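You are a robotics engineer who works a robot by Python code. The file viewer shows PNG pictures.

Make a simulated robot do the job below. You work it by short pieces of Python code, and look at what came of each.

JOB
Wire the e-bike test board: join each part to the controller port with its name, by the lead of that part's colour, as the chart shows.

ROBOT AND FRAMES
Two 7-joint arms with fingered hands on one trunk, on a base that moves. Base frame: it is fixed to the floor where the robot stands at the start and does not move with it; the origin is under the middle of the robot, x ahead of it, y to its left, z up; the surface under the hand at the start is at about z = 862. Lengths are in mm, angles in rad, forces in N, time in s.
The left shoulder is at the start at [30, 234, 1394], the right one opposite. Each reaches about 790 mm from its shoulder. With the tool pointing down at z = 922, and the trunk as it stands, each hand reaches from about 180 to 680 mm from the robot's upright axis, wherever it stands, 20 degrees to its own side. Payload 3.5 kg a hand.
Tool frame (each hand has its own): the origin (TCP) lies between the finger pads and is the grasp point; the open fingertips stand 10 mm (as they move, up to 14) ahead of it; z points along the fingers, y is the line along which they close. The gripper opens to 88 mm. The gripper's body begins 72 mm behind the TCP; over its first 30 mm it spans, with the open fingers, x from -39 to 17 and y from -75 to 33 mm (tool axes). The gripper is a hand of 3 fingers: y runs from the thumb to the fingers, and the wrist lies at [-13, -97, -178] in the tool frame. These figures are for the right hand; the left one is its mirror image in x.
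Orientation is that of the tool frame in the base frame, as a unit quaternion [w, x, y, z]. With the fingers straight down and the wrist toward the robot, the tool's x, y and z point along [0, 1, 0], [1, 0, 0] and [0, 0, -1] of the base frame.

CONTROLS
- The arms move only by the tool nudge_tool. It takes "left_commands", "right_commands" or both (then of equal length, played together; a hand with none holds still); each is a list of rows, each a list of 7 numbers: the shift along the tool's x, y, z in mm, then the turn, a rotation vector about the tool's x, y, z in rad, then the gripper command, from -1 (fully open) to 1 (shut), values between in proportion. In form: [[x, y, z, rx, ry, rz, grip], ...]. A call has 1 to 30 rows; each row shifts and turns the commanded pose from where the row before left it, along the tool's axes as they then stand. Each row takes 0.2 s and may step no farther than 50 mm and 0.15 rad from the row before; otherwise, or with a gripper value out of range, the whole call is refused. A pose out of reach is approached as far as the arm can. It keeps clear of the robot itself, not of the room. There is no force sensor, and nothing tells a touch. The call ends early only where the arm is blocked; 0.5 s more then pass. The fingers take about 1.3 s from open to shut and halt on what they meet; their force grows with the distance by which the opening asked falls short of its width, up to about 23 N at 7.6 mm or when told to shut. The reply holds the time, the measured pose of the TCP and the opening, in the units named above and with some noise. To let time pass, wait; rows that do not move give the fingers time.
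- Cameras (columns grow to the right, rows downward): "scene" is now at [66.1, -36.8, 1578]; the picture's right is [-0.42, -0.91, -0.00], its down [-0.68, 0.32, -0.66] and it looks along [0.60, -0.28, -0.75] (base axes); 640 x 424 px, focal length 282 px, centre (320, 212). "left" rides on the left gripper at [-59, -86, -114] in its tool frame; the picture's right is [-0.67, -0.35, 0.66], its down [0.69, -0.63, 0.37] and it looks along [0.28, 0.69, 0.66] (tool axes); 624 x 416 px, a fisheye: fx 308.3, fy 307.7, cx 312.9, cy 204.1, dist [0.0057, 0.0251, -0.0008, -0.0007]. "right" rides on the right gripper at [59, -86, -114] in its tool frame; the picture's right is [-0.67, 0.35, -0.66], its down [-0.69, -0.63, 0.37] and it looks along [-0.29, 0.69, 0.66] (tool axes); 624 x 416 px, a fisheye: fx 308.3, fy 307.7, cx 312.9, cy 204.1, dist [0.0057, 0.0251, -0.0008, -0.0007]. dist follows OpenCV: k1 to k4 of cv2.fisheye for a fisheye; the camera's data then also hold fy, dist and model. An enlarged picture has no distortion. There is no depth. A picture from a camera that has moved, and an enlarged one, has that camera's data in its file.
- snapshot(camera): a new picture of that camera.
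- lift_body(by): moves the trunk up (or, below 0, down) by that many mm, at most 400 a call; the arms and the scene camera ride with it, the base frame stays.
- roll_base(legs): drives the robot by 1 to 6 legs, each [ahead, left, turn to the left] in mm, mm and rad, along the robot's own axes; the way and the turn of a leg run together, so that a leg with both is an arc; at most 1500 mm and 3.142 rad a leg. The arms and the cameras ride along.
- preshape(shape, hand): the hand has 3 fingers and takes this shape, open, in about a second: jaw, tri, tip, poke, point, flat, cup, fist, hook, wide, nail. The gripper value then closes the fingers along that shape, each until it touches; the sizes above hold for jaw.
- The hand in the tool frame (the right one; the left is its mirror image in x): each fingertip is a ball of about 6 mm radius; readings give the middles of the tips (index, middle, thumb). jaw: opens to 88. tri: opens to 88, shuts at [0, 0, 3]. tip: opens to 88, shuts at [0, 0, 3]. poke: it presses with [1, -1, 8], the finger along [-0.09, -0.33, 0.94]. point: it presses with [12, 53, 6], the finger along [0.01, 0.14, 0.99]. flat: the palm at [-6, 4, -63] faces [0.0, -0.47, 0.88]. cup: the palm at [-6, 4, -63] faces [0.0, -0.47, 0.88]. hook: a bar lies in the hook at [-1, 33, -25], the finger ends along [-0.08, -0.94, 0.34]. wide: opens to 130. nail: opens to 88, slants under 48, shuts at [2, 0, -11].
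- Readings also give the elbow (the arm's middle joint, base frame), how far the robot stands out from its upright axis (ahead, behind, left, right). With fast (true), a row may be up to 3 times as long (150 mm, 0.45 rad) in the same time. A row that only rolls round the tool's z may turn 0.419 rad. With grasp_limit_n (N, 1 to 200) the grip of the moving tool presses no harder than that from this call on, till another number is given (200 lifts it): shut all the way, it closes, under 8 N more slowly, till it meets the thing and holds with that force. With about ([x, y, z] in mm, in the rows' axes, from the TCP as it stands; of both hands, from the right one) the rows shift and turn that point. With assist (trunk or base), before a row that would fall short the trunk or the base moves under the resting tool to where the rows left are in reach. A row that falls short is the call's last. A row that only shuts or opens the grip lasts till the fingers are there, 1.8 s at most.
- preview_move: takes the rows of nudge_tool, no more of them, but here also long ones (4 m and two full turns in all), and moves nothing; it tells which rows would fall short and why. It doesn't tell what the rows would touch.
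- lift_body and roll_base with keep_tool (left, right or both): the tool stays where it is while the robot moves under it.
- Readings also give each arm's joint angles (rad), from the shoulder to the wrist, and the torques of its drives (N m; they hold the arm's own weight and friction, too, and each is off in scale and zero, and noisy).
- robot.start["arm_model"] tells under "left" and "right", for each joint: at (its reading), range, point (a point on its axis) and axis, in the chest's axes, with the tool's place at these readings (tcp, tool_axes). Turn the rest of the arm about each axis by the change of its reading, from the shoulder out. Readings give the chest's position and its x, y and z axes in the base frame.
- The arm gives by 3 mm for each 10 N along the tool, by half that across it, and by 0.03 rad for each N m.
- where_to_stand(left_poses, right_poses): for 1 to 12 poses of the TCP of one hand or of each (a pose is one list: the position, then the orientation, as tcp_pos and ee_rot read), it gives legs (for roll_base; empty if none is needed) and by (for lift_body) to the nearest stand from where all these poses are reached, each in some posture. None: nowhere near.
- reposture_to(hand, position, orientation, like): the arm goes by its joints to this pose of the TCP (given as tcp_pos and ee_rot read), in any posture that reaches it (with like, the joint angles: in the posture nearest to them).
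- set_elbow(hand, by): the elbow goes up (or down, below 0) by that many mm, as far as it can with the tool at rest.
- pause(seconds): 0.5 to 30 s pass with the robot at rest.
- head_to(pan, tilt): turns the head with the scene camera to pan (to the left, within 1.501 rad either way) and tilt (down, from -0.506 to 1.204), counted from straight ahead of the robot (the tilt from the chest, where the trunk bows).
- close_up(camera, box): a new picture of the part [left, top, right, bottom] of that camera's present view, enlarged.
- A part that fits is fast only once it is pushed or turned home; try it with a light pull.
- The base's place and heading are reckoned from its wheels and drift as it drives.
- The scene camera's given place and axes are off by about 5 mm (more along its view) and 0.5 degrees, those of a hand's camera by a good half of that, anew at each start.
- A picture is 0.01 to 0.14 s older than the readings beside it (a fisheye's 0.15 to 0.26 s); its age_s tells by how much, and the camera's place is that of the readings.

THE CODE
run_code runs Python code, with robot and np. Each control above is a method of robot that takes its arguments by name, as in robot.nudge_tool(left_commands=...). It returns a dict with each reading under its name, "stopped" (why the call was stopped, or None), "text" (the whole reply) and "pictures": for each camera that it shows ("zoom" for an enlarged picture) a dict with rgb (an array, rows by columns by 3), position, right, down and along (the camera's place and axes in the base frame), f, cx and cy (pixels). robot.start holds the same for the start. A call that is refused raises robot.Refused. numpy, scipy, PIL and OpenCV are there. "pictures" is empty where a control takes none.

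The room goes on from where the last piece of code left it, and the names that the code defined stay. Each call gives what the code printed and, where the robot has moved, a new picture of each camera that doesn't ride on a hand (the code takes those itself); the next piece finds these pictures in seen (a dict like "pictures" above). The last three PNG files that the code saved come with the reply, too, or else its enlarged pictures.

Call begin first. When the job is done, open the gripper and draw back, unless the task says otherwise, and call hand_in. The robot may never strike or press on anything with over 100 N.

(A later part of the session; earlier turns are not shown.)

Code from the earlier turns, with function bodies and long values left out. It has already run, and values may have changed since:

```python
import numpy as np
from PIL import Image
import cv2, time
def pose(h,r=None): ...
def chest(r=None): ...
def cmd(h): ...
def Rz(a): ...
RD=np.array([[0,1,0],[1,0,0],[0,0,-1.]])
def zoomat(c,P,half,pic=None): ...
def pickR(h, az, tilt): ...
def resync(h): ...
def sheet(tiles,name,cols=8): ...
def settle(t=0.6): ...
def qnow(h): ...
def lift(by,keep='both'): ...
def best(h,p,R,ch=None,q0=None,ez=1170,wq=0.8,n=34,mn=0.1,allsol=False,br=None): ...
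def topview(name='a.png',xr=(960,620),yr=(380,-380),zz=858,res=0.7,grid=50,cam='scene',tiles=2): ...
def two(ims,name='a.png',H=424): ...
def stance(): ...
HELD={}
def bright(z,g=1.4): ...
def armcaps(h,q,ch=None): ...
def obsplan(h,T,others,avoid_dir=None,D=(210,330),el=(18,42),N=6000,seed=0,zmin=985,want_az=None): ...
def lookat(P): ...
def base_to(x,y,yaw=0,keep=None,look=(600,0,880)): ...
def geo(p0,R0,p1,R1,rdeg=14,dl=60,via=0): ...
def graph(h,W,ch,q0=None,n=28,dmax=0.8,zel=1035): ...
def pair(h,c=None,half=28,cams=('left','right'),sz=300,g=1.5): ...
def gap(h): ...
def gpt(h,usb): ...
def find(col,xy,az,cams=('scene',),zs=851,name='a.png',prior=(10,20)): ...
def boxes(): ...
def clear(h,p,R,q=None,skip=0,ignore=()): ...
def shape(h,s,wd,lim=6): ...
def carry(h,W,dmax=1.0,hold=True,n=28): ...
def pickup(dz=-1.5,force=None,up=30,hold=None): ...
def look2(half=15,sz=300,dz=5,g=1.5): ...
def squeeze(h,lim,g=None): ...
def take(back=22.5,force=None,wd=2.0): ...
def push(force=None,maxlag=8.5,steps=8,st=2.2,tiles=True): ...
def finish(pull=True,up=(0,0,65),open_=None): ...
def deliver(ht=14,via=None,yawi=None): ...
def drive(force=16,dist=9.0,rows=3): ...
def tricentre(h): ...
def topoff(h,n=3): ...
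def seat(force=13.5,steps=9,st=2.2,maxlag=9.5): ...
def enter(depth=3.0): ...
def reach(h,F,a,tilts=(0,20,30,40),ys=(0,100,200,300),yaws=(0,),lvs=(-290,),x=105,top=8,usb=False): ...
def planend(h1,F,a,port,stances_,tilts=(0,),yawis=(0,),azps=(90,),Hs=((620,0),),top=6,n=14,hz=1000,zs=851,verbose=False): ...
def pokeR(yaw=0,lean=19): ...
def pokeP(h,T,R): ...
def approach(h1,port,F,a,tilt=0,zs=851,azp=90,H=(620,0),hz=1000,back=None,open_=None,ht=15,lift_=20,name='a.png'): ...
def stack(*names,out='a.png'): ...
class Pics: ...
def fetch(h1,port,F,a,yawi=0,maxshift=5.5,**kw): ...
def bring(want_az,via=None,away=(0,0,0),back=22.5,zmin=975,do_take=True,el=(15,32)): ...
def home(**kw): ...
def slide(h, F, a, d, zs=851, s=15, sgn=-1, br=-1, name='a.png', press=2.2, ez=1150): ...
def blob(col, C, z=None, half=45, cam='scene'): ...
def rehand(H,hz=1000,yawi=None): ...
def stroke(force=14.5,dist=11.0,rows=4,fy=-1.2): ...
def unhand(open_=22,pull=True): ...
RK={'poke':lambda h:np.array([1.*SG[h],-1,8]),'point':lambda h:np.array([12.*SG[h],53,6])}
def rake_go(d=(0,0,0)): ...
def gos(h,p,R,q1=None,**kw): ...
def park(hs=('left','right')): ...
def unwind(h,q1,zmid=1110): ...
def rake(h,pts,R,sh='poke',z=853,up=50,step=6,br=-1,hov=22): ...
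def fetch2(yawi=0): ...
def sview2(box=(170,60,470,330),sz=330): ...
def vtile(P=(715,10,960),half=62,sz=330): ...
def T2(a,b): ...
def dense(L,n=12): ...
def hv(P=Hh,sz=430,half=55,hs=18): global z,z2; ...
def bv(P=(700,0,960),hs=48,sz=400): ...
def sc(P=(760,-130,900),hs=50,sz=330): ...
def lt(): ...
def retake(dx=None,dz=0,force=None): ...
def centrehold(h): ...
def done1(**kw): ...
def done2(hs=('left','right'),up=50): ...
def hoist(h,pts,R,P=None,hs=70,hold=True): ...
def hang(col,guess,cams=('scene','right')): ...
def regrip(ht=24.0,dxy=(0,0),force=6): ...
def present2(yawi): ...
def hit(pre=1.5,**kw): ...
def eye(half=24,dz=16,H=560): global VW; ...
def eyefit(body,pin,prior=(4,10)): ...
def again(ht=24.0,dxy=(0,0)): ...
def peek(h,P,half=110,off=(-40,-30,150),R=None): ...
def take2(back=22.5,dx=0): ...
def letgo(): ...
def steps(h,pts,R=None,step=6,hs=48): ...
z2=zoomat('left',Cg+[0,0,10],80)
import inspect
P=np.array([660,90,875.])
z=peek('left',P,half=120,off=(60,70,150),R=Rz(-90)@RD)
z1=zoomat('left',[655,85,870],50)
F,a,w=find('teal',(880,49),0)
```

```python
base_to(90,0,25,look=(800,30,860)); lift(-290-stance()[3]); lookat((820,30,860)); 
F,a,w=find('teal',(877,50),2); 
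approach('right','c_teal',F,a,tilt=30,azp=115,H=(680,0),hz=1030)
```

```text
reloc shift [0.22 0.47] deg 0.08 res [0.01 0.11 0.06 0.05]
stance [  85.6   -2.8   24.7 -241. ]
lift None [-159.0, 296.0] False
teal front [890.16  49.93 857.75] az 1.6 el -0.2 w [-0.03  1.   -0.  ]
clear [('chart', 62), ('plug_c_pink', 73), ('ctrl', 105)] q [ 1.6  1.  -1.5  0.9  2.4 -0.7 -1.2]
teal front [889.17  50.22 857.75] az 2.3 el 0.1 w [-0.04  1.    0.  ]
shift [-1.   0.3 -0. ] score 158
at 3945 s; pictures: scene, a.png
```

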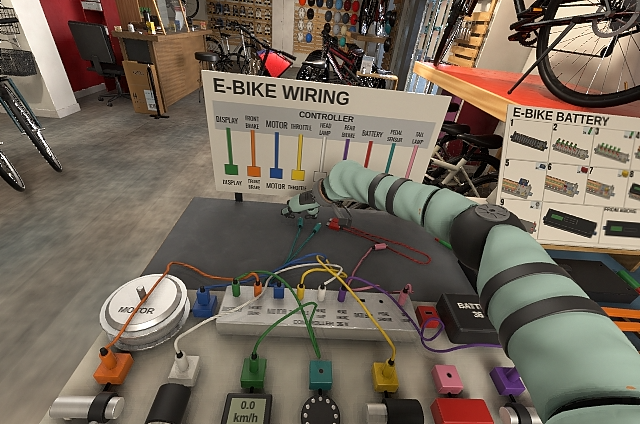

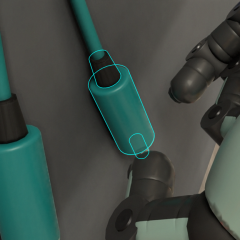

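```python
print(pickup()); print(cmd('right')[0], chest()[0] if isinstance(chest(),tuple) else '')
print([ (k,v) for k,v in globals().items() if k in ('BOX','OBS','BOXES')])
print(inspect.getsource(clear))
```

```text
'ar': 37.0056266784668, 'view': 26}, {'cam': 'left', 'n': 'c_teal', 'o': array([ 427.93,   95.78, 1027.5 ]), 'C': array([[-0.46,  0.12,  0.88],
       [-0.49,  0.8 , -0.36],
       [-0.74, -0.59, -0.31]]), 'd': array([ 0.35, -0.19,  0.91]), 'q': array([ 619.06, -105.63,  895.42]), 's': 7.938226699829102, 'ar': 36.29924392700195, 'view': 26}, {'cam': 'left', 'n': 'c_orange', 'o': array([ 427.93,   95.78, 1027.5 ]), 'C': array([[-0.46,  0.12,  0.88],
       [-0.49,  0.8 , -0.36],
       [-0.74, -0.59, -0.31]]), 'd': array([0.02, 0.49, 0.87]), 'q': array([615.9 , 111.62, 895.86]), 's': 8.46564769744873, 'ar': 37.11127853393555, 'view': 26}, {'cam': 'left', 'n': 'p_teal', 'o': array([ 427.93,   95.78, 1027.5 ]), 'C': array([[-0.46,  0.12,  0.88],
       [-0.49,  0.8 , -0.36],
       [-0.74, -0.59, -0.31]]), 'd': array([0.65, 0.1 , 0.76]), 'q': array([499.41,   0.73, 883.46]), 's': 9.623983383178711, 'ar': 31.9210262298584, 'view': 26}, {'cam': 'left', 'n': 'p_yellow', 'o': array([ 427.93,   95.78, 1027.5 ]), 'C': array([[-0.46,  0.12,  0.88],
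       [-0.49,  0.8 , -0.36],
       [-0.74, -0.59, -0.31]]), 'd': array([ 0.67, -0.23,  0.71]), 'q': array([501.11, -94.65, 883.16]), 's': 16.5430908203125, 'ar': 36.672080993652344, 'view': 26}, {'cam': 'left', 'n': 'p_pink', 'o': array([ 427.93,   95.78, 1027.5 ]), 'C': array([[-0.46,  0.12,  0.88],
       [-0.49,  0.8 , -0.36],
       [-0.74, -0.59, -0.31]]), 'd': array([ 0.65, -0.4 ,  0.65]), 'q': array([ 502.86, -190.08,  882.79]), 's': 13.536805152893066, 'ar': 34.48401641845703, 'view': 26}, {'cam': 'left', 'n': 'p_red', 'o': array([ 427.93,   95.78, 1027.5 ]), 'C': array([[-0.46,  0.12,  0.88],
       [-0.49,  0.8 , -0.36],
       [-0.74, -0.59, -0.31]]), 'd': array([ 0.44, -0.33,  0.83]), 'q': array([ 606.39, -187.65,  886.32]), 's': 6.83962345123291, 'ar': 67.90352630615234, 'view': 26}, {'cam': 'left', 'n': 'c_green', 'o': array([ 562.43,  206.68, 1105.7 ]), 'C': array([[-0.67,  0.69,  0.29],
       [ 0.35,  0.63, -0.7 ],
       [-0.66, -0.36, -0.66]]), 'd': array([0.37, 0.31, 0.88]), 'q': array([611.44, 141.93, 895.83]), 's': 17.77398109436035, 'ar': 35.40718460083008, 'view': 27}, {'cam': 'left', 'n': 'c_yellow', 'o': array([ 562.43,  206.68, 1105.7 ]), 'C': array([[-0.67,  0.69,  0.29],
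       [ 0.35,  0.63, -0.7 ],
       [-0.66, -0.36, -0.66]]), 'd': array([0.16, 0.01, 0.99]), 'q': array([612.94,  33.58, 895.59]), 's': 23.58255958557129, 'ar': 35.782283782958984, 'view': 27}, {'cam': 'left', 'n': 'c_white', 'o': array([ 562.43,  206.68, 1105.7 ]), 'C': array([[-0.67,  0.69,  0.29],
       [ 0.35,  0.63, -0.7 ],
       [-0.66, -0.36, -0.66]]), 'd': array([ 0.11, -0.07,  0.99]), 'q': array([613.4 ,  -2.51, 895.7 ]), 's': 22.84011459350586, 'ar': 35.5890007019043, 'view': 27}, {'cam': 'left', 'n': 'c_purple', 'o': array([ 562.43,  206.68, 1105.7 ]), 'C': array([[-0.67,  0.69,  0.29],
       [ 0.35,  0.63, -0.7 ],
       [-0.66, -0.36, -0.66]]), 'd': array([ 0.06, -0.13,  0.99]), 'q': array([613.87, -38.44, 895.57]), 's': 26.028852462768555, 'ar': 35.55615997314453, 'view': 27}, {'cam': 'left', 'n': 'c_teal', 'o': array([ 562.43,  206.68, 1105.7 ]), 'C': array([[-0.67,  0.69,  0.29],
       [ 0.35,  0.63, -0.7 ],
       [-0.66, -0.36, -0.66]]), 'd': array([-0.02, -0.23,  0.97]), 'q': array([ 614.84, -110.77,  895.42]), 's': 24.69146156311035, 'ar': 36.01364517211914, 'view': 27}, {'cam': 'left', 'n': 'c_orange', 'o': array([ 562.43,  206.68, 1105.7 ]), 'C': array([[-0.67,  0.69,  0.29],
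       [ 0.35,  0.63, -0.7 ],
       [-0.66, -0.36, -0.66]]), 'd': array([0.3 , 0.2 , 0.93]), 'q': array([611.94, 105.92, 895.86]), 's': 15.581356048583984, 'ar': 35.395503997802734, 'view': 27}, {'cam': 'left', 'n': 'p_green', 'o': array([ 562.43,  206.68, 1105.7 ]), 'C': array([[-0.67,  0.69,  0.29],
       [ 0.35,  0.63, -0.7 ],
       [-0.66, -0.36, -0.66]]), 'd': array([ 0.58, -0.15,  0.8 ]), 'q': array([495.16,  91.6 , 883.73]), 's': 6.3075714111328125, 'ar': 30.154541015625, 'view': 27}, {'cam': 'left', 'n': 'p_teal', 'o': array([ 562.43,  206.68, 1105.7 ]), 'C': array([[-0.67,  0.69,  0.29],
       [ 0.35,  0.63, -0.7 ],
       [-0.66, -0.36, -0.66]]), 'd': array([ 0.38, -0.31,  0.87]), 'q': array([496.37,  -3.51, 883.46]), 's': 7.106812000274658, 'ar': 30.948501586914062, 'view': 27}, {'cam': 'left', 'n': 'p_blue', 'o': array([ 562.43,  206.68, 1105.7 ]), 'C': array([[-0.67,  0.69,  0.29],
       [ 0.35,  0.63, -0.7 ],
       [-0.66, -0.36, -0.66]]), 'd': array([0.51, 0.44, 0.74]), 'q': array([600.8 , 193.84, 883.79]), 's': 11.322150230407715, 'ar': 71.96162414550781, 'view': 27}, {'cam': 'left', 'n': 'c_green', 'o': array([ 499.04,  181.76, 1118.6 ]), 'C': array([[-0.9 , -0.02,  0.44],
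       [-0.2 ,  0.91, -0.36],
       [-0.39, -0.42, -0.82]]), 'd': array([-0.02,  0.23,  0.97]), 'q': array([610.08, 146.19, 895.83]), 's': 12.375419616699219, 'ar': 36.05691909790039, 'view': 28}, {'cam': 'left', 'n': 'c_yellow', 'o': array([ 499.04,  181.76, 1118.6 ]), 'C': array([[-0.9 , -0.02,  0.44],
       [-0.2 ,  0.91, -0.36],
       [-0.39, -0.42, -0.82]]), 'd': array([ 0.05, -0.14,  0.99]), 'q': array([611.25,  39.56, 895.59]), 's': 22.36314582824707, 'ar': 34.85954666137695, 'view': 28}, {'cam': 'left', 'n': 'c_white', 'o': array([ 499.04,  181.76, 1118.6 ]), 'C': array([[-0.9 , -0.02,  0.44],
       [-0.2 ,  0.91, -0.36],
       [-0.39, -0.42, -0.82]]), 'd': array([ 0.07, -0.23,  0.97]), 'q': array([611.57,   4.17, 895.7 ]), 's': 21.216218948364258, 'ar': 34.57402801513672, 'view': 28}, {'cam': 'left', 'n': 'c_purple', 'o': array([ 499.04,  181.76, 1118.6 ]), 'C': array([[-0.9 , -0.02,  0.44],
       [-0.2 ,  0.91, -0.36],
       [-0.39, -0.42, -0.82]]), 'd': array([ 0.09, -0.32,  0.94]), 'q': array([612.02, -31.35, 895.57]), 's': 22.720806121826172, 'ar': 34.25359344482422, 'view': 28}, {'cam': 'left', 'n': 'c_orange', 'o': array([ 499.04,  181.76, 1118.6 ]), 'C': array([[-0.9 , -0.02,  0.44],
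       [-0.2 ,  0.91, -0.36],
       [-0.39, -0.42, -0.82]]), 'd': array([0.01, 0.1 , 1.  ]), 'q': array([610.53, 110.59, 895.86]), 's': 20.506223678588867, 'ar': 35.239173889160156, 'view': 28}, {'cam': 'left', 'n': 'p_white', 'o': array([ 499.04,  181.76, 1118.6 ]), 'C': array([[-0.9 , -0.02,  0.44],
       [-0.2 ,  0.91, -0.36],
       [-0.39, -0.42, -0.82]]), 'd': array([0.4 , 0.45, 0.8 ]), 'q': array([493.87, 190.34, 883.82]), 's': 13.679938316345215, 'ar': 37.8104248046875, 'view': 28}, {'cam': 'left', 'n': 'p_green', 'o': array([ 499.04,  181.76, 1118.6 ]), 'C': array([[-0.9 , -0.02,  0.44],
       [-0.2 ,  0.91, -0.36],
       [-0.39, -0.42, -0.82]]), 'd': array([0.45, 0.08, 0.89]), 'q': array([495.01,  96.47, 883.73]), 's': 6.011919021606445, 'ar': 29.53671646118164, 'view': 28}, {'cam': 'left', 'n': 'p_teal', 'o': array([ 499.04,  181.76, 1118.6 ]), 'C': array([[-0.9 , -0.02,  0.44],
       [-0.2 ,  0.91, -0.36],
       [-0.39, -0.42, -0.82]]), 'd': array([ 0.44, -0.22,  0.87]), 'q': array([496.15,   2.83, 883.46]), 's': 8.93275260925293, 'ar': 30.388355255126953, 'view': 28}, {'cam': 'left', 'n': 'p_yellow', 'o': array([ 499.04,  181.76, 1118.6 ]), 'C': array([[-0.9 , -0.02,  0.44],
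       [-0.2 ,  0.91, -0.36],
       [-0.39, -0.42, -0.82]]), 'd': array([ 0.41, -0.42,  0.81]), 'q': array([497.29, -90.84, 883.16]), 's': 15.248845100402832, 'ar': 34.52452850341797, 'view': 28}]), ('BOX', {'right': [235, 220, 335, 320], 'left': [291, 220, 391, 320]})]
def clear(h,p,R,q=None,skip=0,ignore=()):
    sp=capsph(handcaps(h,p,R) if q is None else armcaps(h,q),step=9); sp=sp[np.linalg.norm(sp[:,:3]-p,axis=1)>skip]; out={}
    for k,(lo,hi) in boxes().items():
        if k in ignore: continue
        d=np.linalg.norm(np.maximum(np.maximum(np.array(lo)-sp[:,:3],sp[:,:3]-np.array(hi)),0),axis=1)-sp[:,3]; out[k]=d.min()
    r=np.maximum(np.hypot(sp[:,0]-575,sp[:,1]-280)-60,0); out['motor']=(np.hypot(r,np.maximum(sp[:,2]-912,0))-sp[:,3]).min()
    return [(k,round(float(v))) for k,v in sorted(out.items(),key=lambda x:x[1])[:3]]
at 3952 s; pictures: scene, a.png
```

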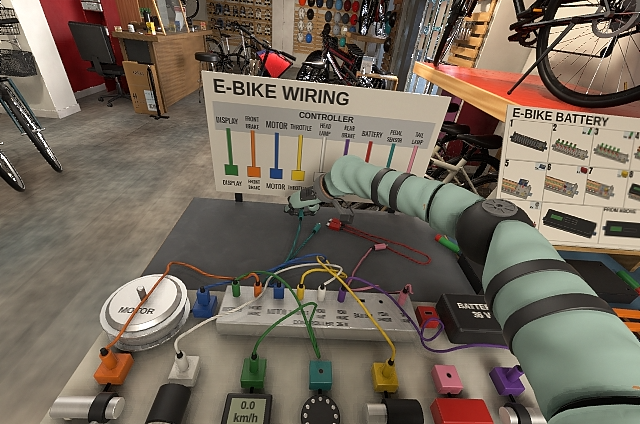

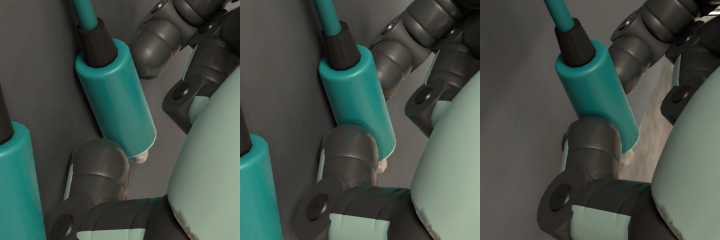

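```python
print(gap('right'),cmd('right')[0],boxes()['chart'])
h='right'
HP=[((885,25,930),-8,45),((885,-10,1000),-18,58),((885,-40,1070),-25,68),((880,-60,1140),-30,75),((875,-75,1200),-33,80),((870,-85,1260),-35,85)]
W=[];p0,R0=cmd(h)
for p,az,t in HP: W.append((np.array(p,float),pickR(h,az,t)))
path,c=graph(h,W,chest(),q0=qnow(h),dmax=1.0); print(c)
if path:
    for w_,q in zip(W,path): print(q.round(2),clear(h,*w_,q))
z=peek('left',[660,90,875.],half=130,off=(30,130,170),R=Rz(-85)@RD)
Image.fromarray(bright(z,1.5)).save('a.png') if isinstance(bright(z,1.5),np.ndarray) else bright(z,1.5).save('a.png')
```

```text
21.4 [886.58  49.32 875.95] ((952, -260, 851), (990, 310, 1250))
3.5057843906345565
[ 1.53  1.2  -1.3   1.38  1.38 -0.62 -0.34] [('chart', 55), ('mat', 69), ('plug_c_pink', 100)]
[ 1.51  1.3  -1.18  1.59  0.96 -0.88  0.11] [('chart', 52), ('plug_c_purple', 112), ('plug_p_purple', 120)]
[ 1.59  1.36 -1.18  1.67  0.87 -1.08  0.23] [('chart', 51), ('plug_p_purple', 136), ('plug_c_purple', 141)]
[ 1.71  1.39 -1.18  1.68  0.89 -1.23  0.22] [('chart', 55), ('plug_p_purple', 152), ('part_purple', 161)]
[ 1.81  1.4  -1.18  1.66  0.93 -1.32  0.16] [('chart', 59), ('plug_p_purple', 165), ('part_yellow', 168)]
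[ 1.91  1.39 -1.18  1.6   0.95 -1.36  0.06] [('chart', 65), ('part_yellow', 172), ('part_purple', 175)]
Traceback (most recent call last):
  File "code454", line 9, in <module>
    z=peek('left',[660,90,875.],half=130,off=(30,130,170),R=Rz(-85)@RD)
  File "code377", line 4, in peek
    assert gos(h,P+off,R); settle(0.8); return zoomat(h,P,half)
           ~~~^^^^^^^^^^^
  File "code250", line 2, in gos
    q1=best(h,p,R,**kw) if q1 is None else q1; assert q1 is not None,'no posture'; o=OTH[h]; spo=capsph(armcaps(o,qnow(o)))
                                                      ^^^^^^^^^^^^^^
AssertionError: no posture
at 3952 s; pictures: none, as the robot has not moved
```

```python
P=np.array([670,70,885.])
ob=obsplan('left',P,[armcaps('right',qnow('right'))],want_az=100,avoid_dir=np.zeros(3),el=(20,40),zmin=1000,seed=0,D=(250,380)); print(ob and (ob[0],ob[2]))
assert ob and gos('left',ob[0],ob[1],q1=ob[2]); settle(0.6)
def lk(P=(690,50,900),hs=150,sz=420,g=1.5): 
    z=zoomat('left',P,hs); im=np.array(bright(z,g)); return cv2.resize(im,(int(sz*im.shape[1]/im.shape[0]),sz))
T=[lk()]
for w_ in W[:2]:
    carry(h,geo(*cmd(h),*w_,dl=35,rdeg=12)); settle(0.5); T.append(lk())
Image.fromarray(np.hstack(T)).save('a.png'); print(gap(h))
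```

```text
observer left [ 685.  189. 1002.] view from [-0.41  0.7   0.58] dist 280 54
(array([ 685.1 ,  188.78, 1002.29]), array([ 2.15,  0.63, -2.15,  1.21,  0.71,  0.78,  1.08]))
20.6
at 3968 s; pictures: scene, a.png
```

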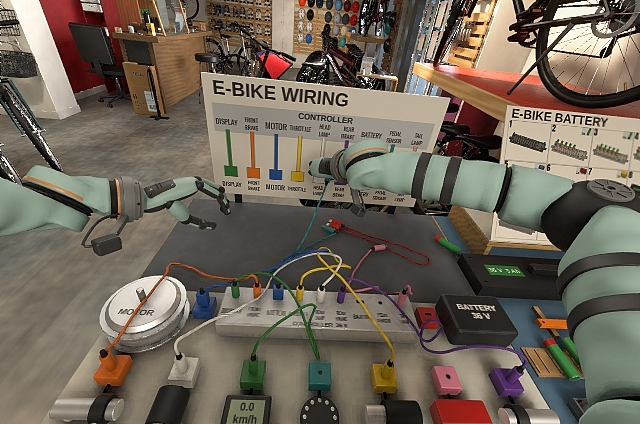

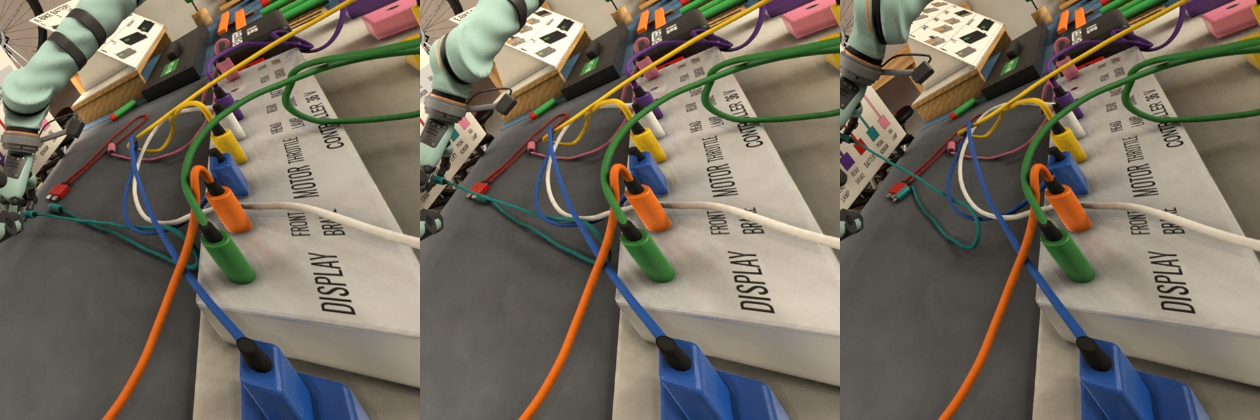

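```python
T=[lk((720,50,890),100,420)]
for w_ in W[2:4]:
    carry(h,geo(*cmd(h),*w_,dl=35,rdeg=12)); settle(0.5); T.append(lk((720,50,900),100,420))
Image.fromarray(np.hstack(T)).save('a.png'); print(gap(h)); Image.fromarray(sc((760,20,920),70,500)).save('b.png')
```

```text
20.799999999999997
at 3974 s; pictures: scene, a.png, b.png
```

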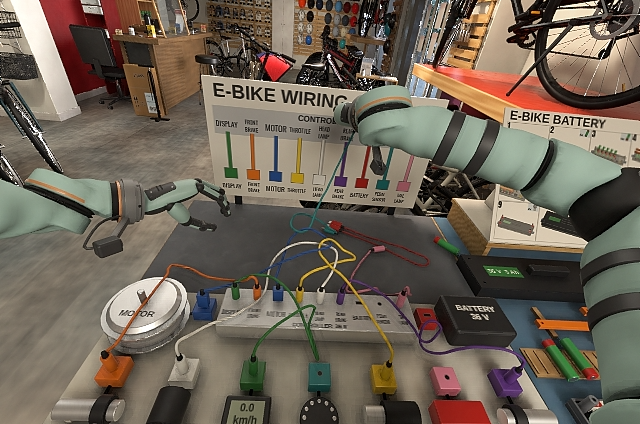

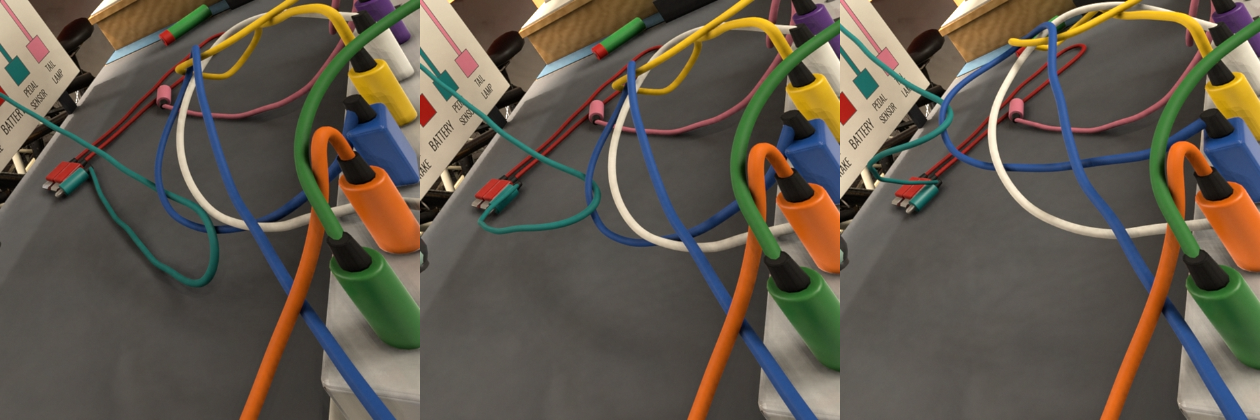

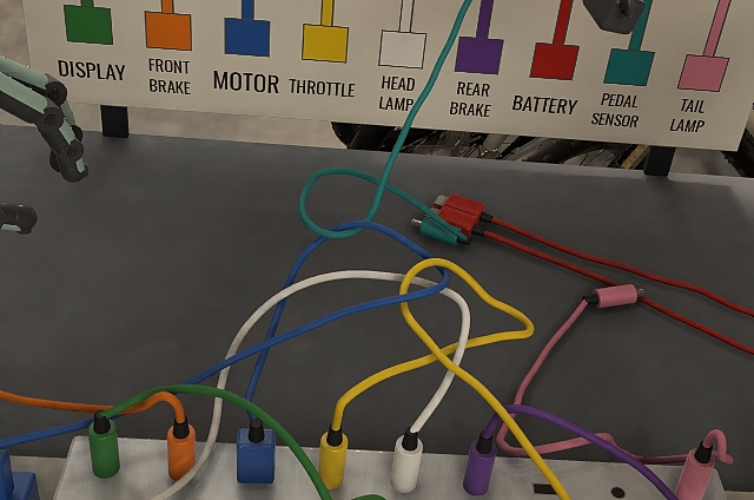

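```python
T=[]
for p,az,t in [((865,-120,1115),-45,72),((840,-180,1110),-60,70)]:
    w_=(np.array(p,float),pickR(h,az,t)); carry(h,geo(*cmd(h),*w_,dl=35,rdeg=12)); settle(0.5); T.append(np.hstack([lk((740,30,910),100,330),sc((760,0,920),60,330)])); print(qnow(h).round(1),clear(h,*w_,qnow(h)))
Image.fromarray(np.vstack(T)).save('a.png'); print(gap(h))
```

```text
[ 1.7  1.4 -1.3  1.8  1.  -1.5  0.5] [('chart', 71), ('plug_p_purple', 159), ('plug_c_pink', 164)]
[ 1.7  1.5 -1.2  1.8  1.1 -1.8  0.7] [('chart', 90), ('plug_c_pink', 154), ('plug_p_purple', 158)]
21.1
at 3978 s; pictures: scene, a.png
```

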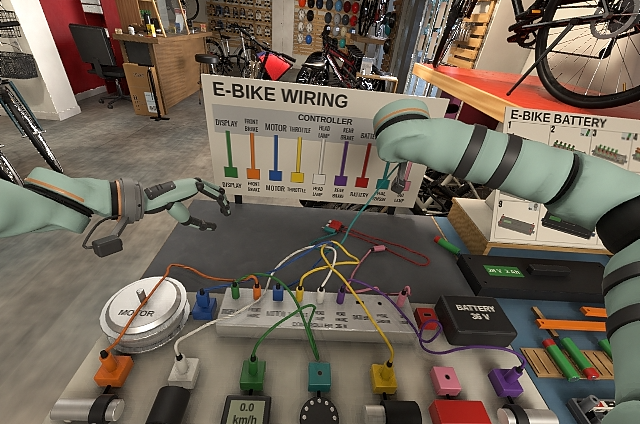

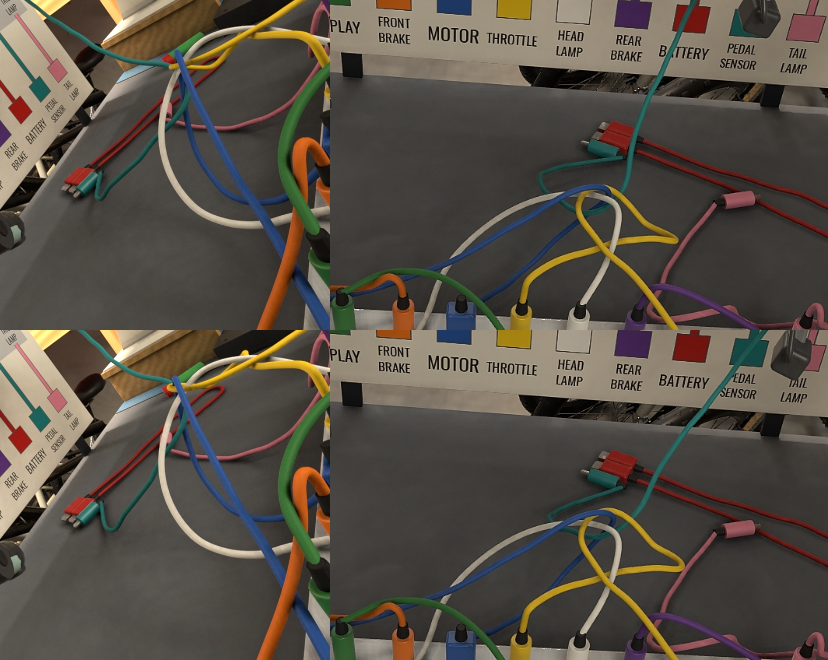

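```python
T=[]
for p,az,t in [((870,-190,1160),-52,74),((875,-205,1215),-52,78)]:
    w_=(np.array(p,float),pickR(h,az,t)); carry(h,geo(*cmd(h),*w_,dl=35,rdeg=12)); settle(0.5); T.append(np.hstack([lk((740,0,930),110,330),sc((760,0,930),60,330)])); print(qnow(h).round(1),clear(h,*w_,qnow(h)))
Image.fromarray(np.vstack(T)).save('a.png'); print(gap(h))
```

```text
[ 1.6  1.5 -1.1  1.7  1.  -1.6  0.4] [('chart', 65), ('plug_p_purple', 160), ('part_purple', 166)]
[ 1.7  1.5 -1.   1.6  1.  -1.6  0.2] [('chart', 59), ('plug_p_purple', 160), ('part_purple', 165)]
19.799999999999997
at 3983 s; pictures: scene, a.png
```

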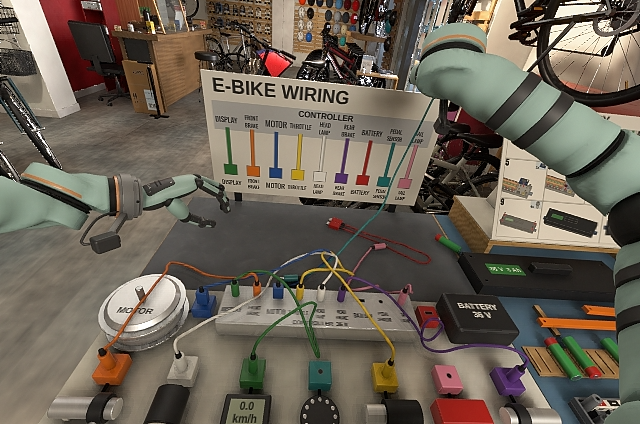

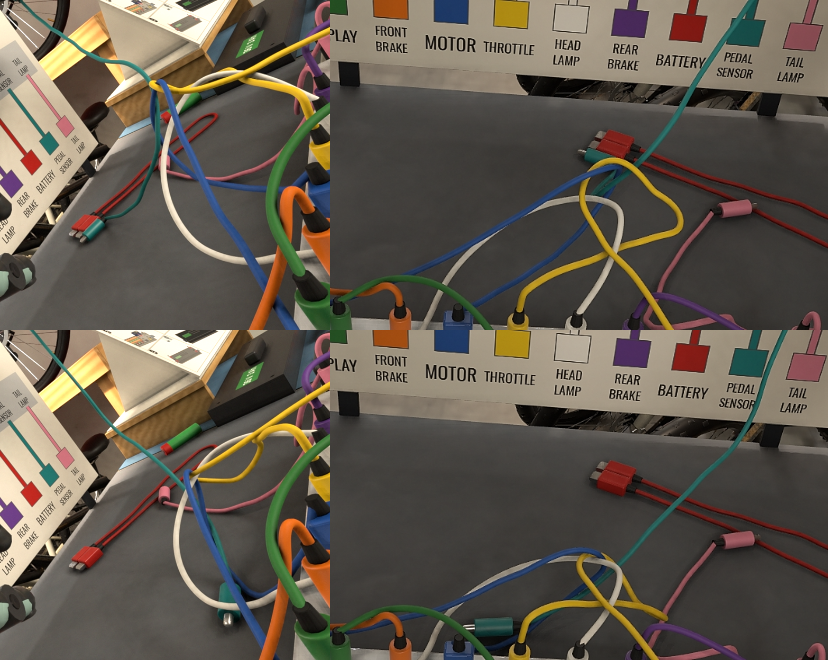

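```python
T=[np.hstack([lk((690,20,890),70,330),cv2.resize(pair(h,c=pose(h)[0]+pose(h)[1]@gpt(h,False),cams=(h,),sz=330),(498,330))])]
for p,az,t in [((878,-230,1240),-54,78),((878,-250,1275),-56,80)]:
    w_=(np.array(p,float),pickR(h,az,t)); carry(h,geo(*cmd(h),*w_,dl=25,rdeg=12)); settle(0.5); T.append(np.hstack([lk((700,0,910),85,330),sc((720,0,910),50,330)])); print(qnow(h).round(1),clear(h,*w_,qnow(h)),gap(h))
Image.fromarray(np.vstack(T)).save('a.png')
```

```text
[ 1.7  1.5 -1.   1.5  1.  -1.6  0.1] [('chart', 57), ('plug_p_purple', 163), ('part_purple', 166)] 20.9
[ 1.8  1.5 -1.   1.4  1.  -1.6  0. ] [('chart', 63), ('plug_p_purple', 168), ('part_purple', 168)] 20.9
at 3989 s; pictures: scene, a.png
```

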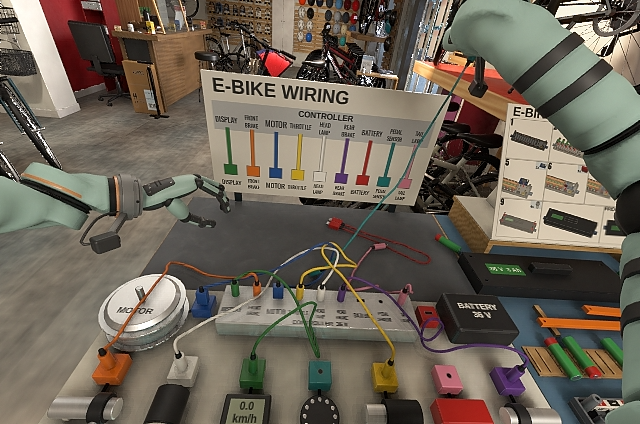

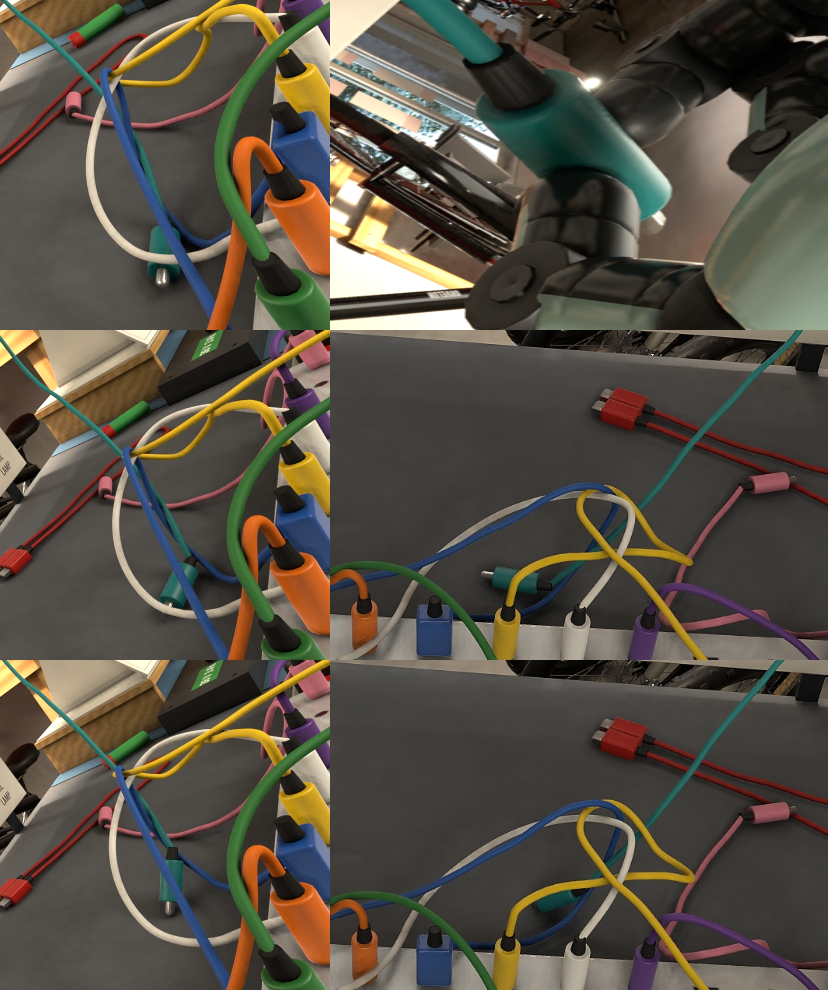

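```python
T=[]
for p,az,t in [((885,-255,1310),-55,82),((890,-258,1345),-55,84)]:
    w_=(np.array(p,float),pickR(h,az,t)); carry(h,geo(*cmd(h),*w_,dl=20,rdeg=12)); settle(0.7); T.append(np.hstack([lk((710,-20,920),90,330),sc((730,-30,920),55,330)])); print(qnow(h).round(1),clear(h,*w_,qnow(h)),gap(h))
Image.fromarray(np.vstack(T)).save('a.png')
```

```text
[ 1.9  1.5 -0.9  1.3  1.  -1.5 -0.1] [('chart', 77), ('part_yellow', 170), ('part_purple', 171)] 19.6
[ 1.9  1.4 -0.9  1.2  0.9 -1.5 -0.3] [('chart', 103), ('part_yellow', 172), ('part_purple', 175)] 21.6
at 3993 s; pictures: scene, a.png
```

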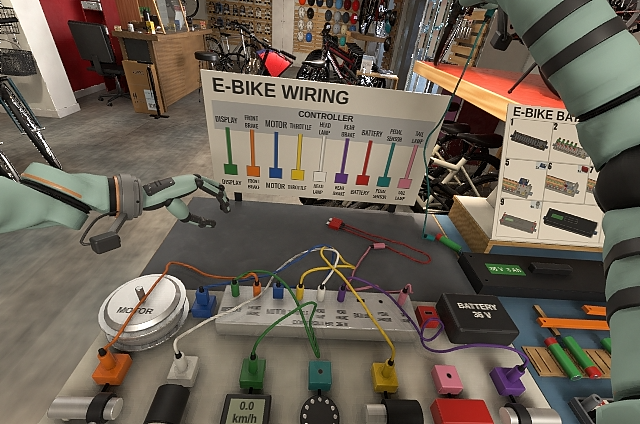

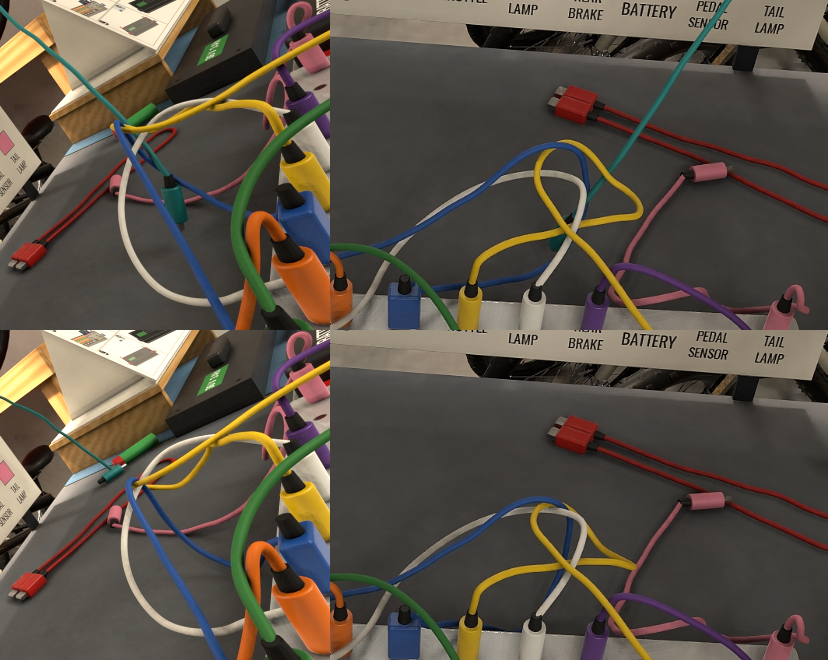

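```python
topview('a.png',(960,740),(-150,-400),res=0.4,tiles=1); Image.fromarray(sc((850,-290,870),35,400)).save('b.png')
```

```text
at 3996 s; pictures: a.png, b.png
```

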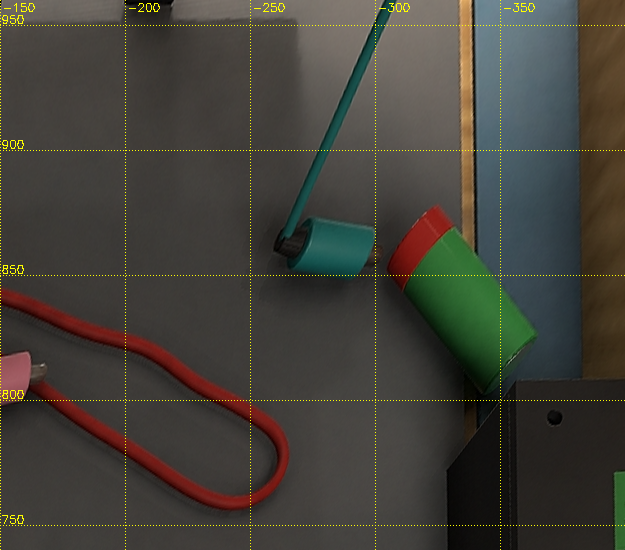

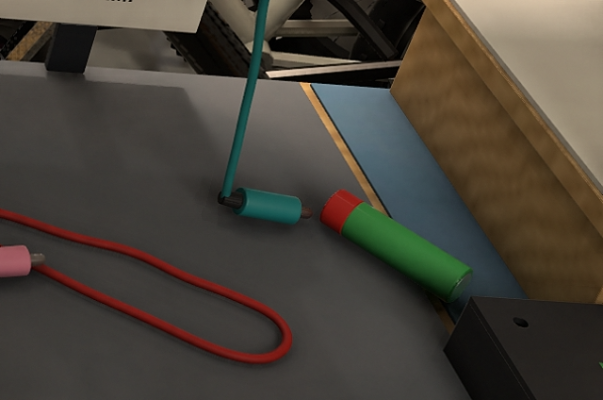

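```python
lift(85,keep=None); resync(h); resync('left'); print(cmd(h)[0], cmd('left')[0]); 
W=[(np.array(p,float),pickR(h,az,t)) for p,az,t in [((870,-150,1425),-35,86),((845,-30,1425),-10,86),((815,90,1420),15,86),((815,90,1370),15,86),((815,90,1320),15,84)]]
path,c=graph(h,W,chest(),q0=qnow(h),dmax=1.0); print(c)
if path:
    for w_,q in zip(W,path): print(q.round(2),clear(h,*w_,q))
Image.fromarray(sc((850,-200,900),70,400)).save('b.png')
```

```text
lift None [-244.0, 211.0] False
[ 891.32 -258.17 1428.2 ] [ 683.17  188.31 1085.7 ]
0.9957245243533995
[ 1.53  1.06 -0.32  1.3   0.8  -1.45 -0.57] [('chart', 180), ('plug_p_purple', 236), ('part_purple', 251)]
[ 1.52  0.92 -0.2   1.35  1.03 -1.35 -0.83] [('chart', 194), ('plug_p_purple', 231), ('plug_c_pink', 233)]
[ 1.58  0.77 -0.2   1.22  1.35 -1.21 -1.17] [('chart', 206), ('plug_c_pink', 227), ('plug_p_yellow', 234)]
[ 1.43  0.79 -0.2   1.36  1.31 -1.14 -1.13] [('chart', 169), ('plug_c_pink', 190), ('plug_p_purple', 207)]
[ 1.31  0.79 -0.2   1.45  1.28 -1.11 -1.1 ] [('chart', 140), ('plug_c_pink', 162), ('plug_p_purple', 176)]
at 3998 s; pictures: scene, b.png
```

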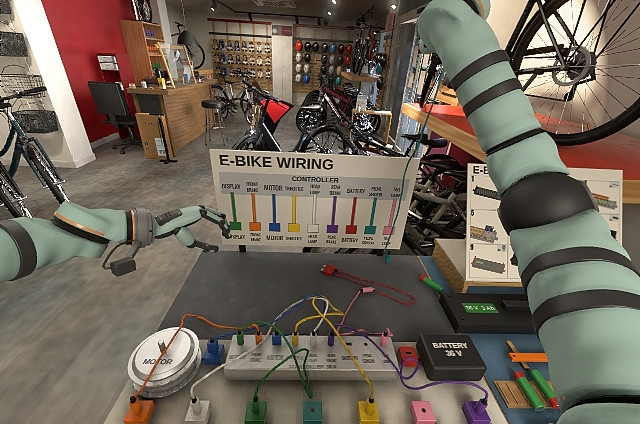

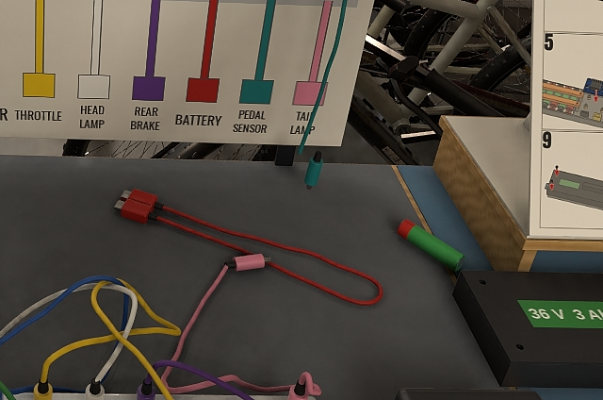

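```python
park(('left',)); T=[]
for w_ in W[:3]:
    carry(h,geo(*cmd(h),*w_,dl=40,rdeg=12))
settle(2.0); T.append(sc((810,80,900),70,330))
carry(h,geo(*cmd(h),*W[3],dl=25)); settle(1.0); T.append(sc((810,80,900),70,330)); print(gap(h))
Image.fromarray(np.hstack(T)).save('a.png')
```

```text
19.5
at 4029 s; pictures: scene, a.png
```

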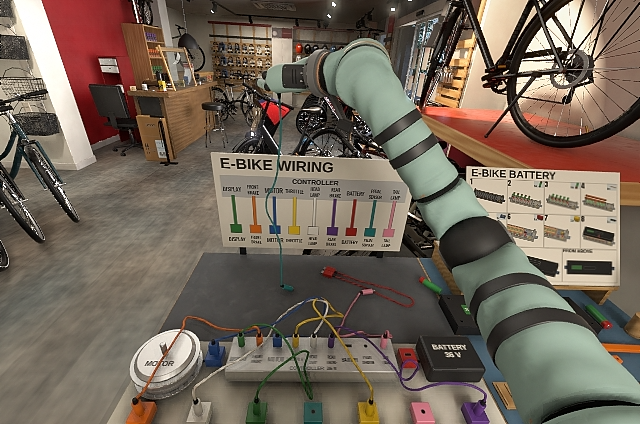

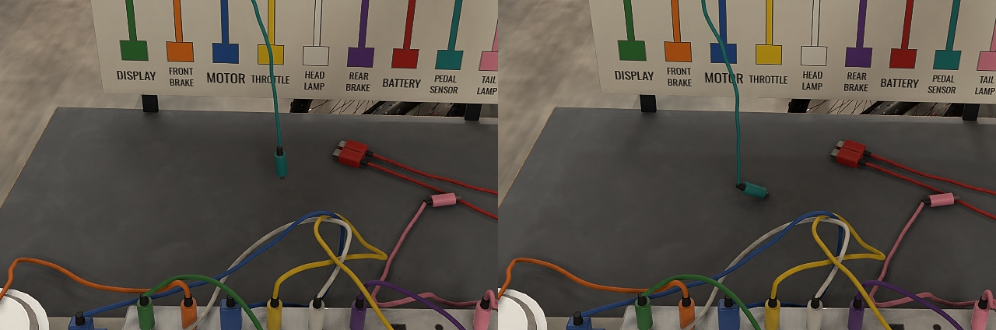

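```python
T=[]
for p,az,t in [((835,150,1395),20,86),((830,150,1378),20,86),((800,70,1362),10,86),((770,10,1330),0,84)]:
    w_=(np.array(p,float),pickR(h,az,t)); carry(h,geo(*cmd(h),*w_,dl=30,rdeg=12)); settle(1.0); T.append(sc((810,90,880),55,280))
print(gap(h)); sheet(T,'a.png',2)
```

```text
Traceback (most recent call last):
  File "code464", line 3, in <module>
    w_=(np.array(p,float),pickR(h,az,t)); carry(h,geo(*cmd(h),*w_,dl=30,rdeg=12)); settle(1.0); T.append(sc((810,90,880),55,280))
                                          ~~~~~^^^^^^^^^^^^^^^^^^^^^^^^^^^^^^^^^^
  File "code179", line 10, in carry
    assert not hold or gap(h)>g0-4.5,('lost',i,gap(h),g0)
           ^^^^^^^^^^^^^^^^^^^^^^^^^
AssertionError: ('lost', 1, np.float64(10.0), np.float64(20.5))
at 4043 s; pictures: scene, 7876_zoom.png, 7880_zoom.png, 7886_zoom.png
```

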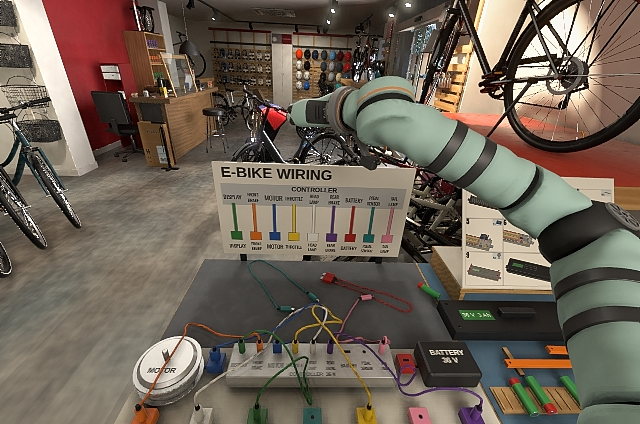

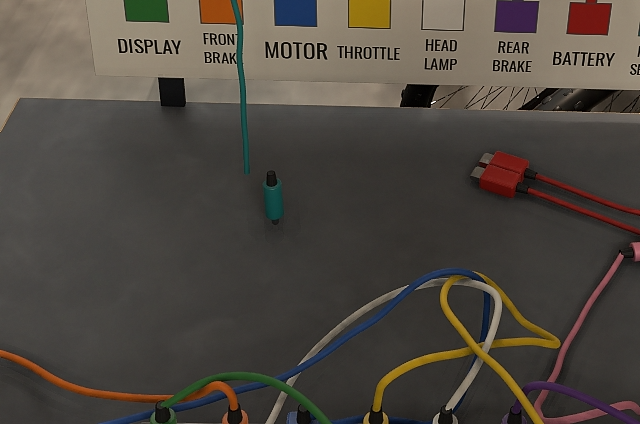

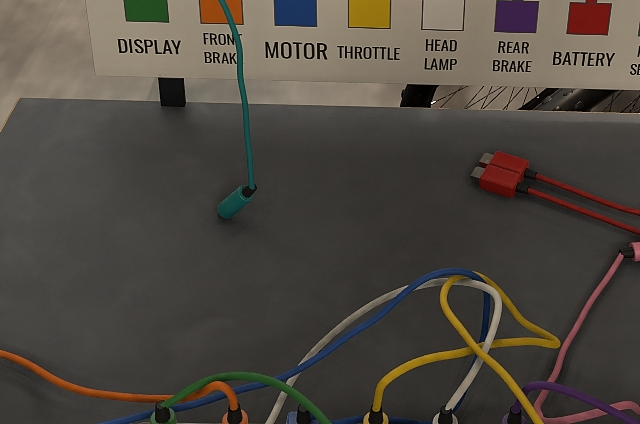

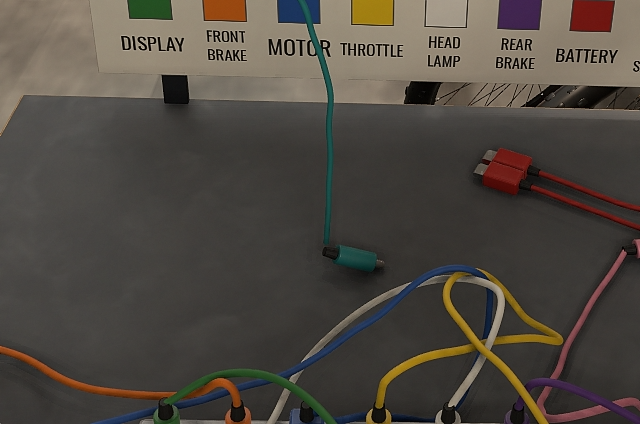

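```python
HELD.pop('right',None); shape('right','jaw',40); park(('right',)); lift(-249-stance()[3]); lookat((800,30,860)); topview('a.png',(980,600),(280,-300),res=0.55); print(stance())
```

```text
lift None [-200.0, 255.0] False
(np.float64(85.55653851599739), np.float64(-2.7689672883069436), np.float64(24.683333090001053), -249.0)
at 4053 s; pictures: scene, a.png
```

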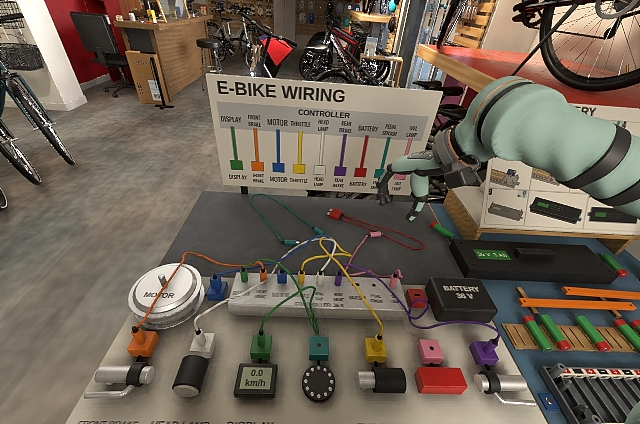

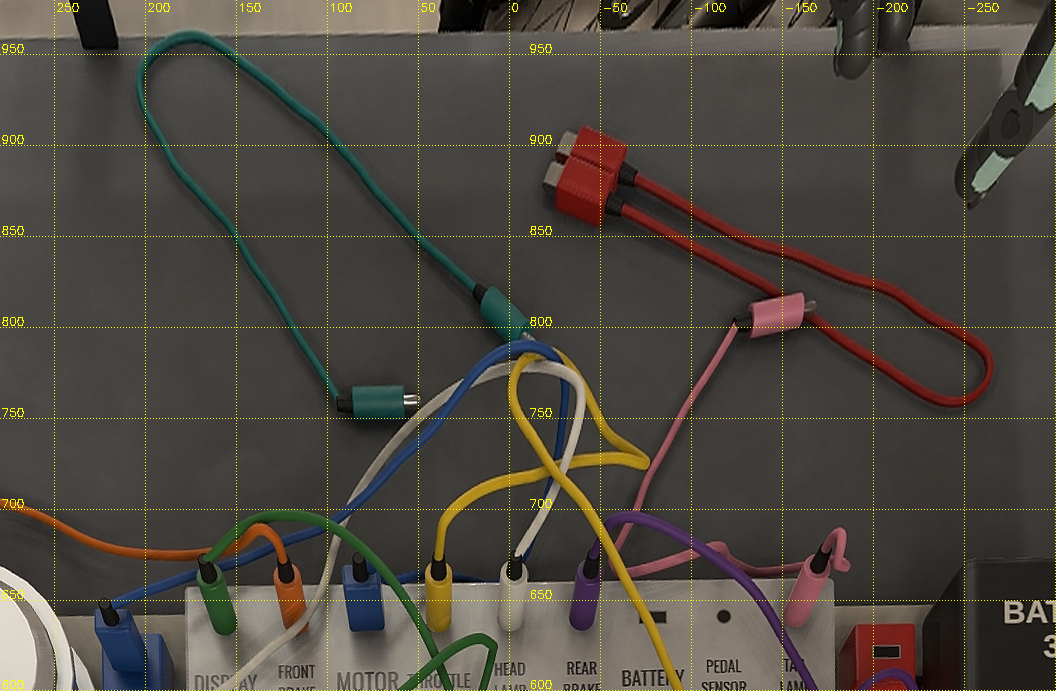

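```python
Image.fromarray(sc((880,-45,857),16,420)).save('b.png')
F1,a1,w1=find('red',(875,-41),72,prior=(4,10)); print(F1,a1,w1)
Ft=np.array([845,-28,856.2]); 
planend('left',Ft,a1,'c_red',[(90,-20,-25,-290),(90,-80,-25,-290),(90,-80,-10,-290),(90,-120,-15,-270),(90,-60,0,-270)],tilts=(0,15),yawis=(0,),azps=(90,115),Hs=((680,-60),(700,-20)),hz=1030,top=6)
print(RK['poke']('left'))
```

```text
red front [883.26 -28.88 856.23] az 64.0 el 0.1 w [-0.9   0.44  0.  ]
[883.26 -28.88 856.23] [0.44 0.9  0.  ] [-0.9   0.44  0.  ]
18 bad 
2.4 (90, -20, -25, -290) tilt 0 azp 115 (680, -60) yawi 0 0.4 2.0 [ 1.3  1.6 -0.7  1. ] [ 2.2 -0.5  0.9] [ 1.2 -2.1 -0.7 -1.8] [ 1.5 -2.2  1.2 -2. ]
2.6 (90, -20, -25, -290) tilt 15 azp 115 (680, -60) yawi 0 0.6 2.0 [ 1.4  1.4 -1.   1.2] [ 2.2 -0.5  0.9] [ 1.2 -2.1 -0.7 -1.8] [ 1.5 -2.2  1.2 -2. ]
2.7 (90, -20, -25, -290) tilt 0 azp 115 (700, -20) yawi 0 0.5 2.2 [ 1.3  1.6 -0.7  1. ] [ 2.5 -0.6  0.6] [ 1.  -2.1 -0.7 -1.7] [ 1.5 -2.2  1.2 -2. ]
2.8 (90, -80, -25, -290) tilt 0 azp 115 (680, -60) yawi 0 0.5 2.3 [ 1.4  1.7 -0.7  0.9] [ 2.4 -0.6  0.6] [ 1.1 -2.  -0.6 -1.9] [ 1.4 -2.2  1.2 -2. ]
3.0 (90, -20, -25, -290) tilt 15 azp 115 (700, -20) yawi 0 0.8 2.2 [ 1.4  1.4 -1.1  1.2] [ 2.4 -0.6  0.7] [ 1.  -2.1 -0.7 -1.7] [ 1.5 -2.2  1.2 -2. ]
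3.0 (90, -80, -10, -290) tilt 0 azp 115 (680, -60) yawi 0 0.5 2.5 [ 1.   1.8 -0.8  0.6] [ 2.5 -0.6  0.6] [ 1.6 -2.3 -0.3 -2. ] [ 1.7 -2.4  1.4 -1.9]
[-1. -1.  8.]
at 4053 s; pictures: b.png, a.png
```

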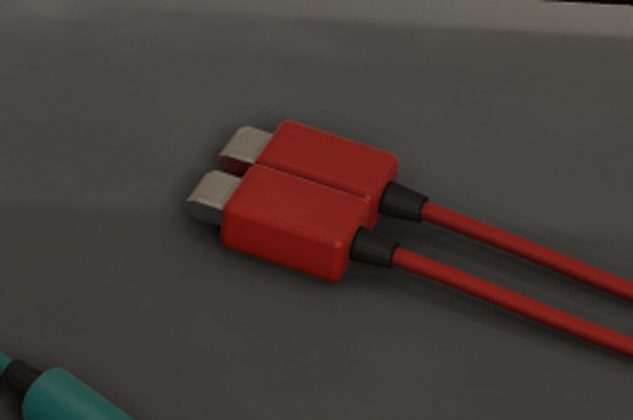

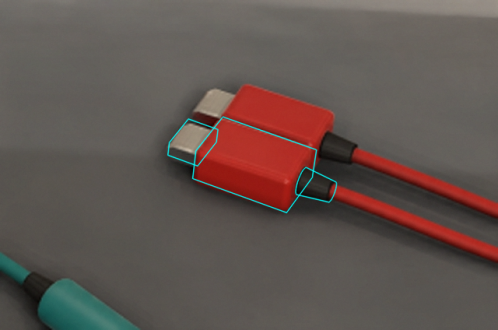

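```python
base_to(90,-20,-25,look=(820,-40,860)); lift(-290-stance()[3]); lookat((830,-40,860))
rake('left',[(876,-41.5,859.8),(866,-44,859.8),(855,-47,859.8),(843,-51,859.8)],Rz(-20)@RD,sh='poke')
```

```text
reloc shift [-0.13 -2.49] deg -0.28 res [0.08 0.11 0.01 0.04]
stance [  93.4  -19.8  -24.8 -249. ]
lift None [-158.0, 296.0] False
clear [('chart', 34), ('chart', 44), ('chart', 55), ('chart', 67)] [ 1.6  1.  -1.4  1.1  1.6 -1.   0.9]
at 4072 s; pictures: scene, a.png
```

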